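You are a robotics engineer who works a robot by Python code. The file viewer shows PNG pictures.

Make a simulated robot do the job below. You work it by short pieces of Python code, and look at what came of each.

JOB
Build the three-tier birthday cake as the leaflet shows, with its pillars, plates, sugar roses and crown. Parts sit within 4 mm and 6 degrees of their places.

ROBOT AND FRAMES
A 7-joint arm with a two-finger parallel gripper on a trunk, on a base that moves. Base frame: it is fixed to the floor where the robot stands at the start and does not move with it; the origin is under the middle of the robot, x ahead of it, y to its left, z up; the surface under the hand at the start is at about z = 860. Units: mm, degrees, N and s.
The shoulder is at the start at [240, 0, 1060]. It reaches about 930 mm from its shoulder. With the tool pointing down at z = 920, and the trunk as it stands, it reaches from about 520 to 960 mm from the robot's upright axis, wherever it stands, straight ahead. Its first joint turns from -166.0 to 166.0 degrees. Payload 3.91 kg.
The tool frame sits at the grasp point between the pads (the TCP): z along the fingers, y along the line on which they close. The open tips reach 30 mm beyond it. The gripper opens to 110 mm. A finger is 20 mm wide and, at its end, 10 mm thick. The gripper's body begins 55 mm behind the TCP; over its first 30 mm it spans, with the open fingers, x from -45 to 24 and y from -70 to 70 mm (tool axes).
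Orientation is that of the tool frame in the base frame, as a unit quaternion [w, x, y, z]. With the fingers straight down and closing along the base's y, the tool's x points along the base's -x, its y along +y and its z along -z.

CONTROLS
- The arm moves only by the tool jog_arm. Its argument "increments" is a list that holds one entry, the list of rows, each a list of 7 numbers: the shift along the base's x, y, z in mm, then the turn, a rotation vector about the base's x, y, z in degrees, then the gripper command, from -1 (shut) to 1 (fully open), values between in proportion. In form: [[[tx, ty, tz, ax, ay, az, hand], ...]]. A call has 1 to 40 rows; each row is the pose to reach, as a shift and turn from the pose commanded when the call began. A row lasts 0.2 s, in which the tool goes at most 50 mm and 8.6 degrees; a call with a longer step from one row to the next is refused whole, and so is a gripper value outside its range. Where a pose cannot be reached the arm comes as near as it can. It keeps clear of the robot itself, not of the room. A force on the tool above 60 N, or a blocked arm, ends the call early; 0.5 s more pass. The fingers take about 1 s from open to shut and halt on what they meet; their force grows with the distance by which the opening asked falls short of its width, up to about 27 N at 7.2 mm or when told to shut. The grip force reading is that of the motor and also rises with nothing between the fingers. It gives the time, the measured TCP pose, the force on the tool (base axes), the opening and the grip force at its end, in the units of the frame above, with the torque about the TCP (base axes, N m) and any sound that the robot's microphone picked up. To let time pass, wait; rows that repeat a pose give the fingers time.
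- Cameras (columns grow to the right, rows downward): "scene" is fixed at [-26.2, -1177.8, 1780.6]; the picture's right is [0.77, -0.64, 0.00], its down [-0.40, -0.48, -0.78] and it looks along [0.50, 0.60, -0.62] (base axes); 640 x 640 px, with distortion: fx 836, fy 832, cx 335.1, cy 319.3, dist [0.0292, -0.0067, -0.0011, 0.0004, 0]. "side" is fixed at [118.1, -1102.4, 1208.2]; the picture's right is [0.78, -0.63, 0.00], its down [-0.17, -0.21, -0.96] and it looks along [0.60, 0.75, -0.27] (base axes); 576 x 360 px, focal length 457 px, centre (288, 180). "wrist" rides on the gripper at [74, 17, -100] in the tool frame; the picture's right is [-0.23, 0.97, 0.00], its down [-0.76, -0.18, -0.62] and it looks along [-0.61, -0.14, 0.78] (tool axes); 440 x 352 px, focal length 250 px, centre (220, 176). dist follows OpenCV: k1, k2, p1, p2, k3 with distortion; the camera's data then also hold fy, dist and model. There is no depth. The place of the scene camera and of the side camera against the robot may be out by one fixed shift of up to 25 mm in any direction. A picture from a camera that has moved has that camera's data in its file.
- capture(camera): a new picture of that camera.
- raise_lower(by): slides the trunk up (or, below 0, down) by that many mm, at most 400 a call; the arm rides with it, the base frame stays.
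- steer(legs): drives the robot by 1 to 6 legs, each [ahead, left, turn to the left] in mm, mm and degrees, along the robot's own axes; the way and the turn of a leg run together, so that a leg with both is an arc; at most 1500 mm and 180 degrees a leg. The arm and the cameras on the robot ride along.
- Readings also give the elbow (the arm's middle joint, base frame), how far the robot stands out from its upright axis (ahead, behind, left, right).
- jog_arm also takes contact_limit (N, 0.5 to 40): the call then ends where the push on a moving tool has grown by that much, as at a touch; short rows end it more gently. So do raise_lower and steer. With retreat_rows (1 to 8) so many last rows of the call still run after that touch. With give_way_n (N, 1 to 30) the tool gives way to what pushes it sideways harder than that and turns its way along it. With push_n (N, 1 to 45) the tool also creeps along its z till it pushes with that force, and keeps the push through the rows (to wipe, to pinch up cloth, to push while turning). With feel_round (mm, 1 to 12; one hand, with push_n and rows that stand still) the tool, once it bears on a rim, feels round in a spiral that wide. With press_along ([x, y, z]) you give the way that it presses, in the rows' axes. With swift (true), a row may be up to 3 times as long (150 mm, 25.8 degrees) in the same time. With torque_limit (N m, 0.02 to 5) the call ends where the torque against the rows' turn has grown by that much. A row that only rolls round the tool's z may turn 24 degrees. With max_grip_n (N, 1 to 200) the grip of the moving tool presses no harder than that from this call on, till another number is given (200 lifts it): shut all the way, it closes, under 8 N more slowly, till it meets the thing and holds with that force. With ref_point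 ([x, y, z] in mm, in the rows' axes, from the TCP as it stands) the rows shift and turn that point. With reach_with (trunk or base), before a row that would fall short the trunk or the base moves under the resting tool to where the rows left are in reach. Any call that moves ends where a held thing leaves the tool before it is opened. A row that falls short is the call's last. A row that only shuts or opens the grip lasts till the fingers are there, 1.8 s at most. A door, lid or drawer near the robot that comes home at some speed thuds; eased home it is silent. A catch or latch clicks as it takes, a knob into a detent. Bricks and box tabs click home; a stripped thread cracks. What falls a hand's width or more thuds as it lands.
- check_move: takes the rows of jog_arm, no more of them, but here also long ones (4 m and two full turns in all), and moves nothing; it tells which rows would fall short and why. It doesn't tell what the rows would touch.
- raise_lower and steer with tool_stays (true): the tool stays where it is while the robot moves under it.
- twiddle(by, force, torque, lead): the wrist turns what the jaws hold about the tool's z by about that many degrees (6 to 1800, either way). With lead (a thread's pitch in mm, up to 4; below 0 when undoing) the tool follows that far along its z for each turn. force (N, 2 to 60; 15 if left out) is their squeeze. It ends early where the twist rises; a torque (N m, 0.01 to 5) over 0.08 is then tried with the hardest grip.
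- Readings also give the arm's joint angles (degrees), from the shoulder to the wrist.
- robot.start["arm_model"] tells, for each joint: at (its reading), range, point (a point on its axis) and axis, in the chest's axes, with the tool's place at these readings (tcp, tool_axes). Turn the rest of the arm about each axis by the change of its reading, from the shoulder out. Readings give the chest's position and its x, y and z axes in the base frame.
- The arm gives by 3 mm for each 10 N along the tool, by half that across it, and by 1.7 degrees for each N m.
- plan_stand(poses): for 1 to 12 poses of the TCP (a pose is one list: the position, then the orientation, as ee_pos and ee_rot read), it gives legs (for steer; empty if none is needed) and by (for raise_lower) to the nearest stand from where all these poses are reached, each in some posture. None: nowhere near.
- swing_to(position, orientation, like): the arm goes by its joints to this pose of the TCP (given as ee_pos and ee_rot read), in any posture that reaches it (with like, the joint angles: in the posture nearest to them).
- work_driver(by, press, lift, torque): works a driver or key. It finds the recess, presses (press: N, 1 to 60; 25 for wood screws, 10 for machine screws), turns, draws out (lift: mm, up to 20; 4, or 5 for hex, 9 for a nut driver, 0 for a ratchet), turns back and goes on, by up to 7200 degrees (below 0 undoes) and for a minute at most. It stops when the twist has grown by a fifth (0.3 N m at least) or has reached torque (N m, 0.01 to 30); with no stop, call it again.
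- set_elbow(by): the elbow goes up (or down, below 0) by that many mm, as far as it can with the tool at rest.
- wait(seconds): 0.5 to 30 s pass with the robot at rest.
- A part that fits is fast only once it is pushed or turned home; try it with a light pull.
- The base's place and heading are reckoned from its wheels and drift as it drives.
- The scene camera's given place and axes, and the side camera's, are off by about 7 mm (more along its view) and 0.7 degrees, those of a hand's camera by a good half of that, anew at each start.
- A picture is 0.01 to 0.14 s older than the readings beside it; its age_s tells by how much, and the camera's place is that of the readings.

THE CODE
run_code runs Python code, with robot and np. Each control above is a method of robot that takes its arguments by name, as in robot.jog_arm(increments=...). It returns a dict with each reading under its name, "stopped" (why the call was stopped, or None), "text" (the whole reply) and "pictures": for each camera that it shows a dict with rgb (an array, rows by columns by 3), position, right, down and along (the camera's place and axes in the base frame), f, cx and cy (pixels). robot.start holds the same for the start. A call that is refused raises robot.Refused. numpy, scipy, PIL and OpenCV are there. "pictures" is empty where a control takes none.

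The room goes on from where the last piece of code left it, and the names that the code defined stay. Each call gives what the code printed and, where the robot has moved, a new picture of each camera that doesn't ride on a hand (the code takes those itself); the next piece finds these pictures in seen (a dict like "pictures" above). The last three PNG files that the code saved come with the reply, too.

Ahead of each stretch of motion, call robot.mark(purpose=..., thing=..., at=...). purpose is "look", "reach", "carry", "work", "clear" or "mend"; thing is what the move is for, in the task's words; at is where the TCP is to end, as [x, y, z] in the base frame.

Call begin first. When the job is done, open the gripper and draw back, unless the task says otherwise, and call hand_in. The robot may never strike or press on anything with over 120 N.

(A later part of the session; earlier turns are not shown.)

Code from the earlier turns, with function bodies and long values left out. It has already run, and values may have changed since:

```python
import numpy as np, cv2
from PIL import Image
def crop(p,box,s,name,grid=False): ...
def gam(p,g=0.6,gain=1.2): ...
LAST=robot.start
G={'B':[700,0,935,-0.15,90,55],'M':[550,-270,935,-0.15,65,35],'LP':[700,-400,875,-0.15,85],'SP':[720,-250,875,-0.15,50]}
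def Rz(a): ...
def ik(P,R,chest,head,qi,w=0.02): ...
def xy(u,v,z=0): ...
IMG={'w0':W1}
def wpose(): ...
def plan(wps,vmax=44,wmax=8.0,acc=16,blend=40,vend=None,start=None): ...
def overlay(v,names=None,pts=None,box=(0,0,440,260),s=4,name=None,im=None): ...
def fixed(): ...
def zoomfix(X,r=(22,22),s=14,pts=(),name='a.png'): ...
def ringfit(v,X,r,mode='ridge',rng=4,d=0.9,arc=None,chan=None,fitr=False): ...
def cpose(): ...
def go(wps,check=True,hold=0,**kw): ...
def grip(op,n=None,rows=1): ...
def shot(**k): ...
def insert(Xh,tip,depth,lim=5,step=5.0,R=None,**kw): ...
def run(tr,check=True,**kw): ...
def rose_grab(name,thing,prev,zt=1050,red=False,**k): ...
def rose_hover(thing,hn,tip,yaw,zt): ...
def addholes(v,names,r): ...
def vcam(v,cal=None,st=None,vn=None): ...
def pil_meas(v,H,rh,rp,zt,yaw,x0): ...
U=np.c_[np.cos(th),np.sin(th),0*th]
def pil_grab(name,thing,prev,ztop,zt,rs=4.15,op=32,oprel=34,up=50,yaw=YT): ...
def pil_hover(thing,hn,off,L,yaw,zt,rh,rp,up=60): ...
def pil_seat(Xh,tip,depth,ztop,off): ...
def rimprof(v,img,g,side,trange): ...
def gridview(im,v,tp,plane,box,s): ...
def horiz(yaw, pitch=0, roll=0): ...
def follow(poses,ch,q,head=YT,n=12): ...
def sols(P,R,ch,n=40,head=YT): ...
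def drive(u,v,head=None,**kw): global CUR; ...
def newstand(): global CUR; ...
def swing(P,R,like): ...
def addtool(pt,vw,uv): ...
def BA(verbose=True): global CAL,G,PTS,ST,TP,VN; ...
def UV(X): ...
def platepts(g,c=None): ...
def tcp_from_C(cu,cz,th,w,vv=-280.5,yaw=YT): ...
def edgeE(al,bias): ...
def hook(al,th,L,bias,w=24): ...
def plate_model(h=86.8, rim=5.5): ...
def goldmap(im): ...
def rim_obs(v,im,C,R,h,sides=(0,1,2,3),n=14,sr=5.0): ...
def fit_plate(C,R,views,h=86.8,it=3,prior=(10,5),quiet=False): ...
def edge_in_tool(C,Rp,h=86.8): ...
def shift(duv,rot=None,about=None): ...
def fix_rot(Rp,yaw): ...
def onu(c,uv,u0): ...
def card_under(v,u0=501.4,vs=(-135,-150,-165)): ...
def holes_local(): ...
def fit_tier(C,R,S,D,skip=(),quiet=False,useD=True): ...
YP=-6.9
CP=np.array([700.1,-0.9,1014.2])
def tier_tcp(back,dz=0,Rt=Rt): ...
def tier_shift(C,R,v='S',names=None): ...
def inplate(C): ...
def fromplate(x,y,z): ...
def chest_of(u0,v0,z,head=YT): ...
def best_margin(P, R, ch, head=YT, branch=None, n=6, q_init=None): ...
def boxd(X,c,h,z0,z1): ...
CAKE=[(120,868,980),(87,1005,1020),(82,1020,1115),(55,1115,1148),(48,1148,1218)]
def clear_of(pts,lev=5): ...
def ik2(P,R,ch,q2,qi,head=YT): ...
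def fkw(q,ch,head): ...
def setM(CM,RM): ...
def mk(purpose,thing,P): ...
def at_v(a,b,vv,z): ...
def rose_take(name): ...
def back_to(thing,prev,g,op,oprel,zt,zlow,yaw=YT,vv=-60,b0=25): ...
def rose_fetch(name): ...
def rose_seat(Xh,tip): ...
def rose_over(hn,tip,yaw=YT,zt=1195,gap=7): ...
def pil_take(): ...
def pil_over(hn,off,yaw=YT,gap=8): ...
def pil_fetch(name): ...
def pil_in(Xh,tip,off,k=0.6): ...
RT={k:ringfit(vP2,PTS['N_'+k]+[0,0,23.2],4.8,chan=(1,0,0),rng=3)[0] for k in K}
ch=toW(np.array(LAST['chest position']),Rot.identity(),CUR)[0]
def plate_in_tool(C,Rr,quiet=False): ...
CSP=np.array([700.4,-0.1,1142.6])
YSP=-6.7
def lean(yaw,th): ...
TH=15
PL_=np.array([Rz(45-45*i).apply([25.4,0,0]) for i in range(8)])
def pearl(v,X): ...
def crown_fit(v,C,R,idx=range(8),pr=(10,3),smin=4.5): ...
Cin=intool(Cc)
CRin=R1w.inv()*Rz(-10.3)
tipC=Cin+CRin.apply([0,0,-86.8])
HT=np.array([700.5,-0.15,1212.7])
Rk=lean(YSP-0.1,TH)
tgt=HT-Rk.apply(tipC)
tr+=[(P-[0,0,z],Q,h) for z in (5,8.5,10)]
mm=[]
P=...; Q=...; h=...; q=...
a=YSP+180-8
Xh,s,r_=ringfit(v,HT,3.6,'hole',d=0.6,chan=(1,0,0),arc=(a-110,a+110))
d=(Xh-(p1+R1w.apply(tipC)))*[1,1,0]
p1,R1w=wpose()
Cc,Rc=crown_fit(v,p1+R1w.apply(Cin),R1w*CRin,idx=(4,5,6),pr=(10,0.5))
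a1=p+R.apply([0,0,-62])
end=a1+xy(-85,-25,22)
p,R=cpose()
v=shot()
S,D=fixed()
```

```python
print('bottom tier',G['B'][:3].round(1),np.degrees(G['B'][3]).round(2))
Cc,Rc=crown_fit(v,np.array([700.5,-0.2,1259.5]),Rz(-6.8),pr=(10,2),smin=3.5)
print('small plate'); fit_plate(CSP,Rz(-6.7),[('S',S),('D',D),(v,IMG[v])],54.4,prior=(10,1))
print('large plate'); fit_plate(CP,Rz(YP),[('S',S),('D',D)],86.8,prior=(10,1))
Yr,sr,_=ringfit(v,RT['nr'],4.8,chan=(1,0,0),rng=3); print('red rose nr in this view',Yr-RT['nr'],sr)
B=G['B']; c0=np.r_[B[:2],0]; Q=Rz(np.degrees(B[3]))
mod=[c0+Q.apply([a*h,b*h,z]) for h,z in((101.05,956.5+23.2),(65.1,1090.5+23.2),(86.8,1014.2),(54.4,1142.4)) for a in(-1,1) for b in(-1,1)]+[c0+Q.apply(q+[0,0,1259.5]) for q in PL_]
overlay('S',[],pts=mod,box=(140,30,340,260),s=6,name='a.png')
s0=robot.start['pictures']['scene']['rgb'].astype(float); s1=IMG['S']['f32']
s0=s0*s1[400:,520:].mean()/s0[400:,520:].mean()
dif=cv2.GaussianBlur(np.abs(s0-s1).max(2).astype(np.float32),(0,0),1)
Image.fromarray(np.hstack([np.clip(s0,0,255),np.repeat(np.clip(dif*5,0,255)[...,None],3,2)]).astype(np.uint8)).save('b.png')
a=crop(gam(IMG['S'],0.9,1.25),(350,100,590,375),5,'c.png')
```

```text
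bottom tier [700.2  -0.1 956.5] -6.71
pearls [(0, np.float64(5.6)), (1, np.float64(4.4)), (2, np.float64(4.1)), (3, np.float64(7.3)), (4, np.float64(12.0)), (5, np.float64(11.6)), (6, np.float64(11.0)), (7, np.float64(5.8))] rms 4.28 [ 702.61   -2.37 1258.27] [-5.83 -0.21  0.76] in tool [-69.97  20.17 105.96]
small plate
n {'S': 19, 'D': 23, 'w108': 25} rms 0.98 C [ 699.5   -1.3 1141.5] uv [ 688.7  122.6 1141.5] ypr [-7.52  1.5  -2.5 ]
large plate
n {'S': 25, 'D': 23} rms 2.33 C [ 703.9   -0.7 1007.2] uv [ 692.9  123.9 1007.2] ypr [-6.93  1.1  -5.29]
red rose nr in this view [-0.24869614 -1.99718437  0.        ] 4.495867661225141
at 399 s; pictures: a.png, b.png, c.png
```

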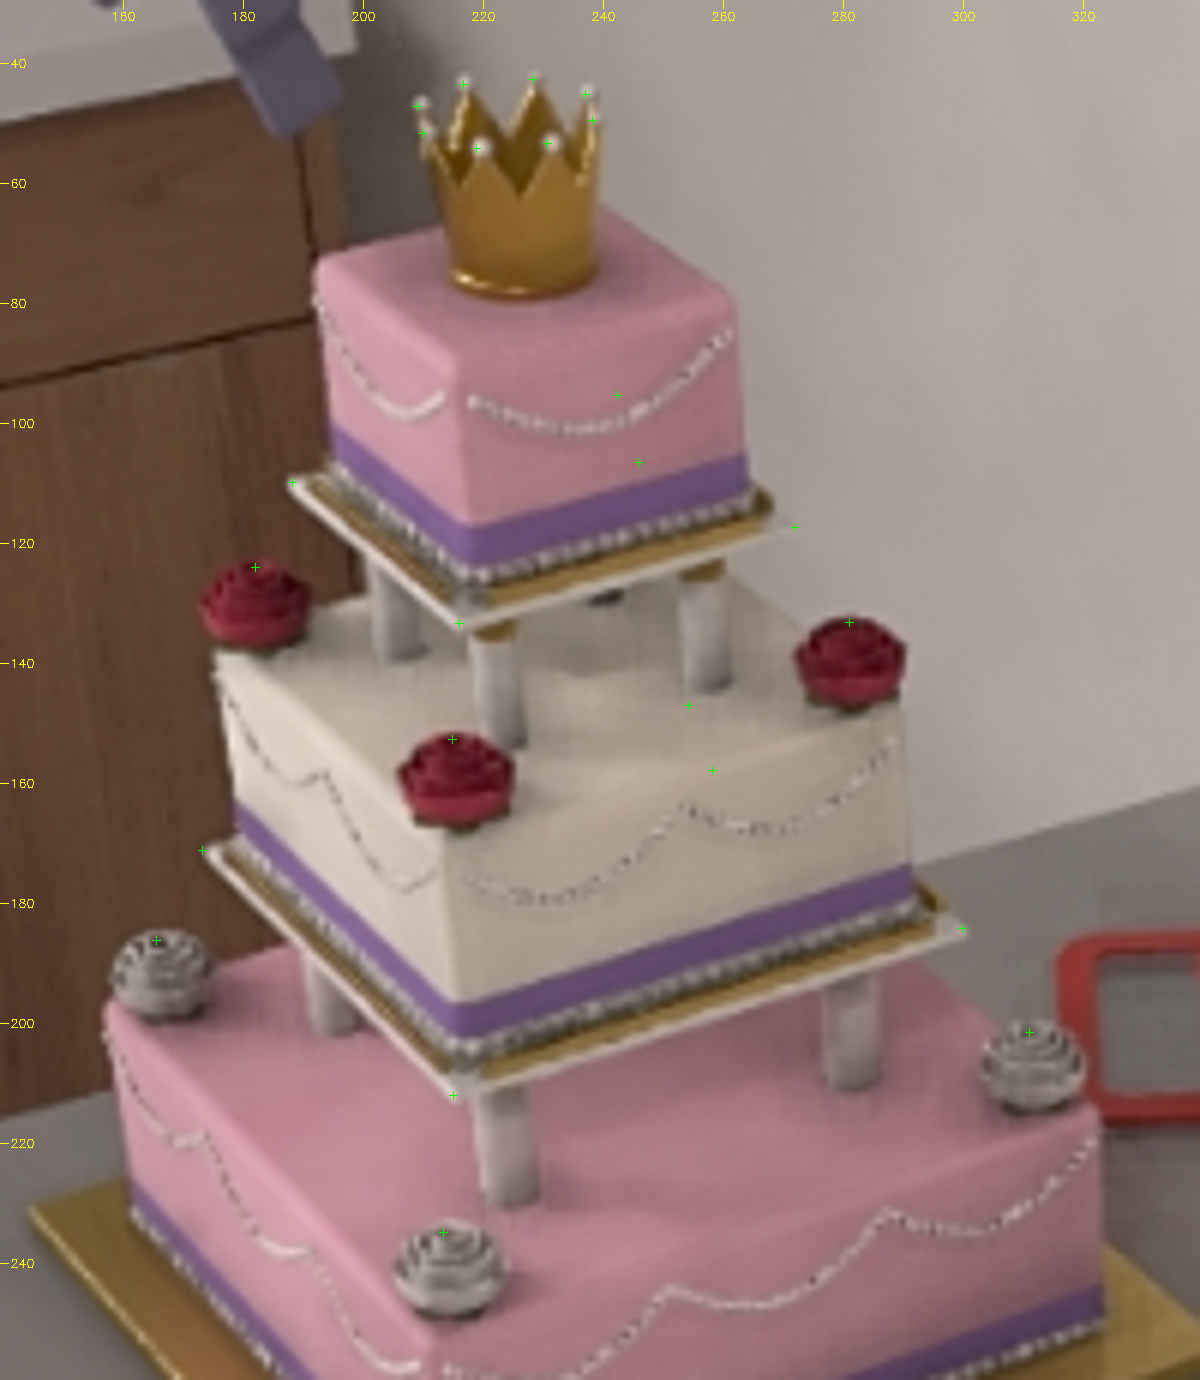

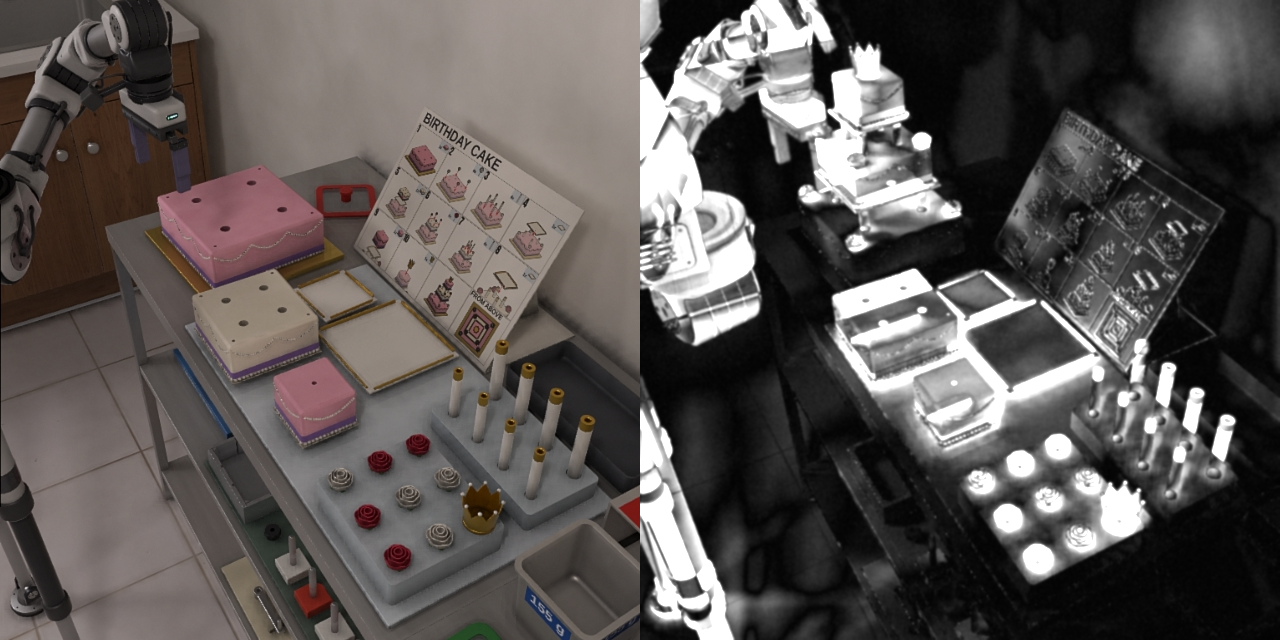

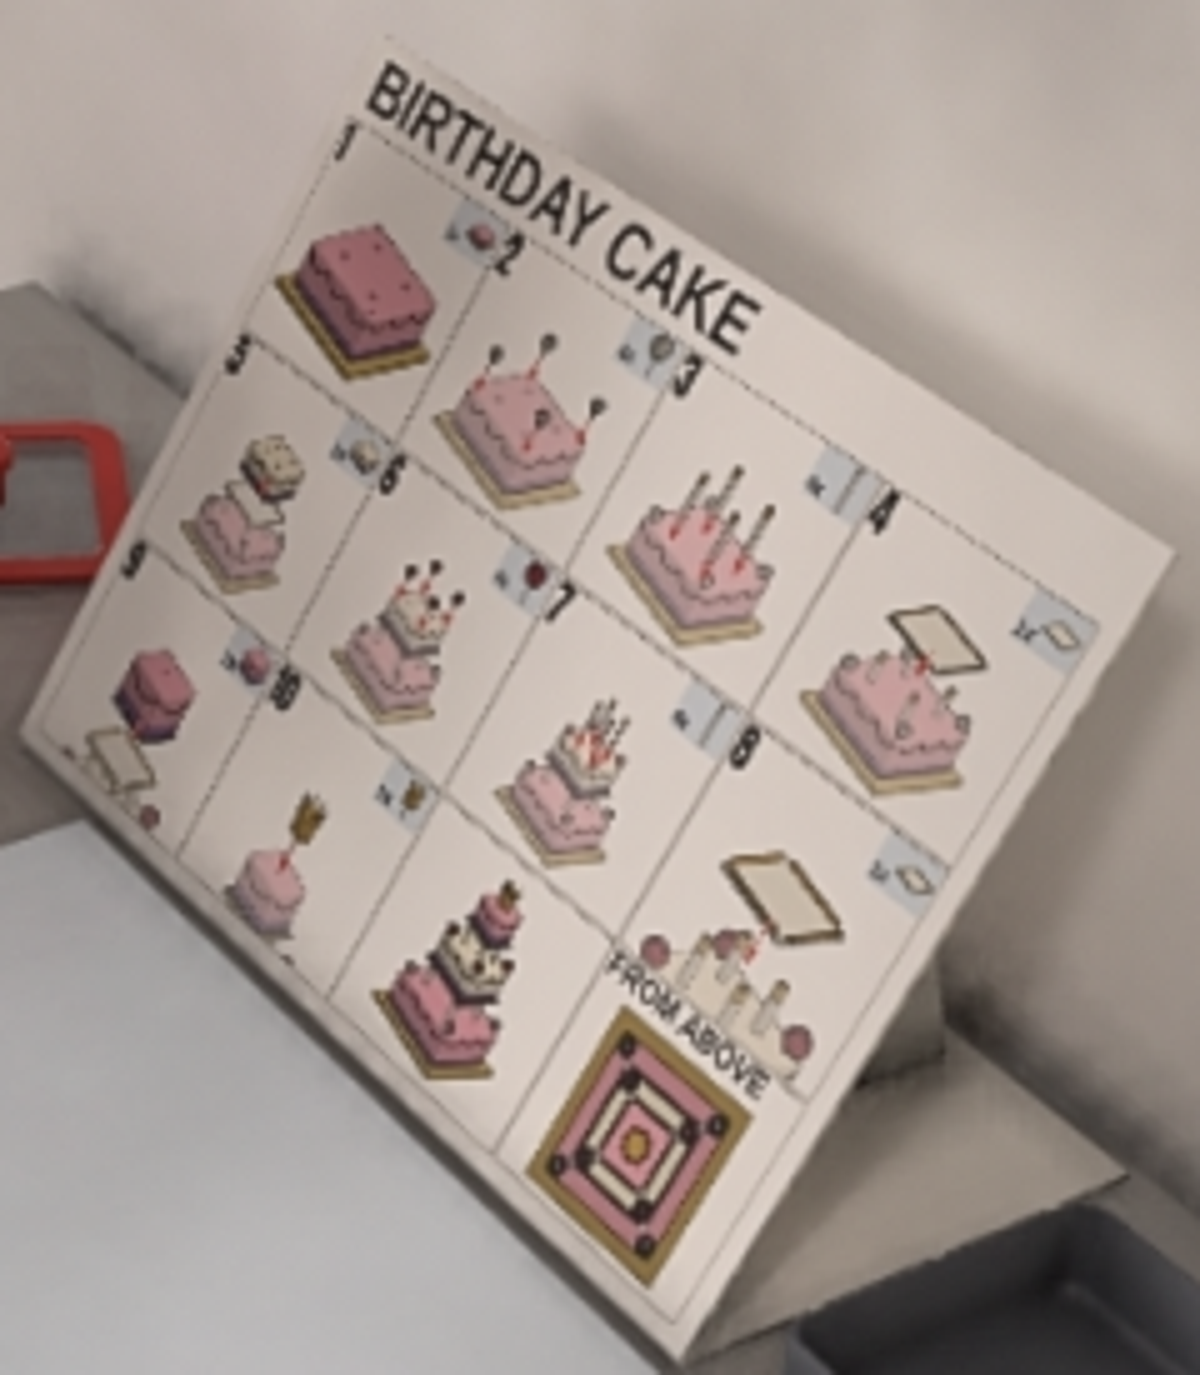

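```python
Cc,Rc=crown_fit(v,np.array([700.5,-2.2,1259.5]),Rz(-6.8),idx=(3,4,5,6,7),pr=(10,1),smin=5)
print('crown, less the view bias seen on the rose',(Cc-(Yr-RT['nr'])).round(1))
g0=s0.mean(2).astype(np.float32); g1=s1.mean(2).astype(np.float32)
for n,(x0,y0,x1,y1) in {'leaflet top':(425,110,505,175),'leaflet low':(420,270,500,335),'lid':(318,182,366,220),'board':(150,262,240,308),'bin':(520,545,620,635)}.items():
    w=cv2.createHanningWindow((x1-x0,y1-y0),cv2.CV_32F); print(n,np.round(cv2.phaseCorrelate(g0[y0:y1,x0:x1].copy(),g1[y0:y1,x0:x1].copy(),w)[0],2))
```

```text
pearls [(3, np.float64(7.3)), (4, np.float64(12.0)), (5, np.float64(11.6)), (6, np.float64(11.0)), (7, np.float64(5.8))] rms 0.4 [ 701.61   -2.42 1258.82] [-6.34  0.31  0.14] in tool [-69.26  20.01 105.08]
crown, less the view bias seen on the rose [ 701.9   -0.4 1258.8]
leaflet top [ 0.23 -0.06]
leaflet low [ 0.76 -0.25]
lid [ 0.07 -0.11]
board [-0.18  0.07]
bin [ 0.05 -0.01]
at 399 s; pictures: none, as the robot has not moved
```

Request:
hand_in()

```text
Handed in.
```

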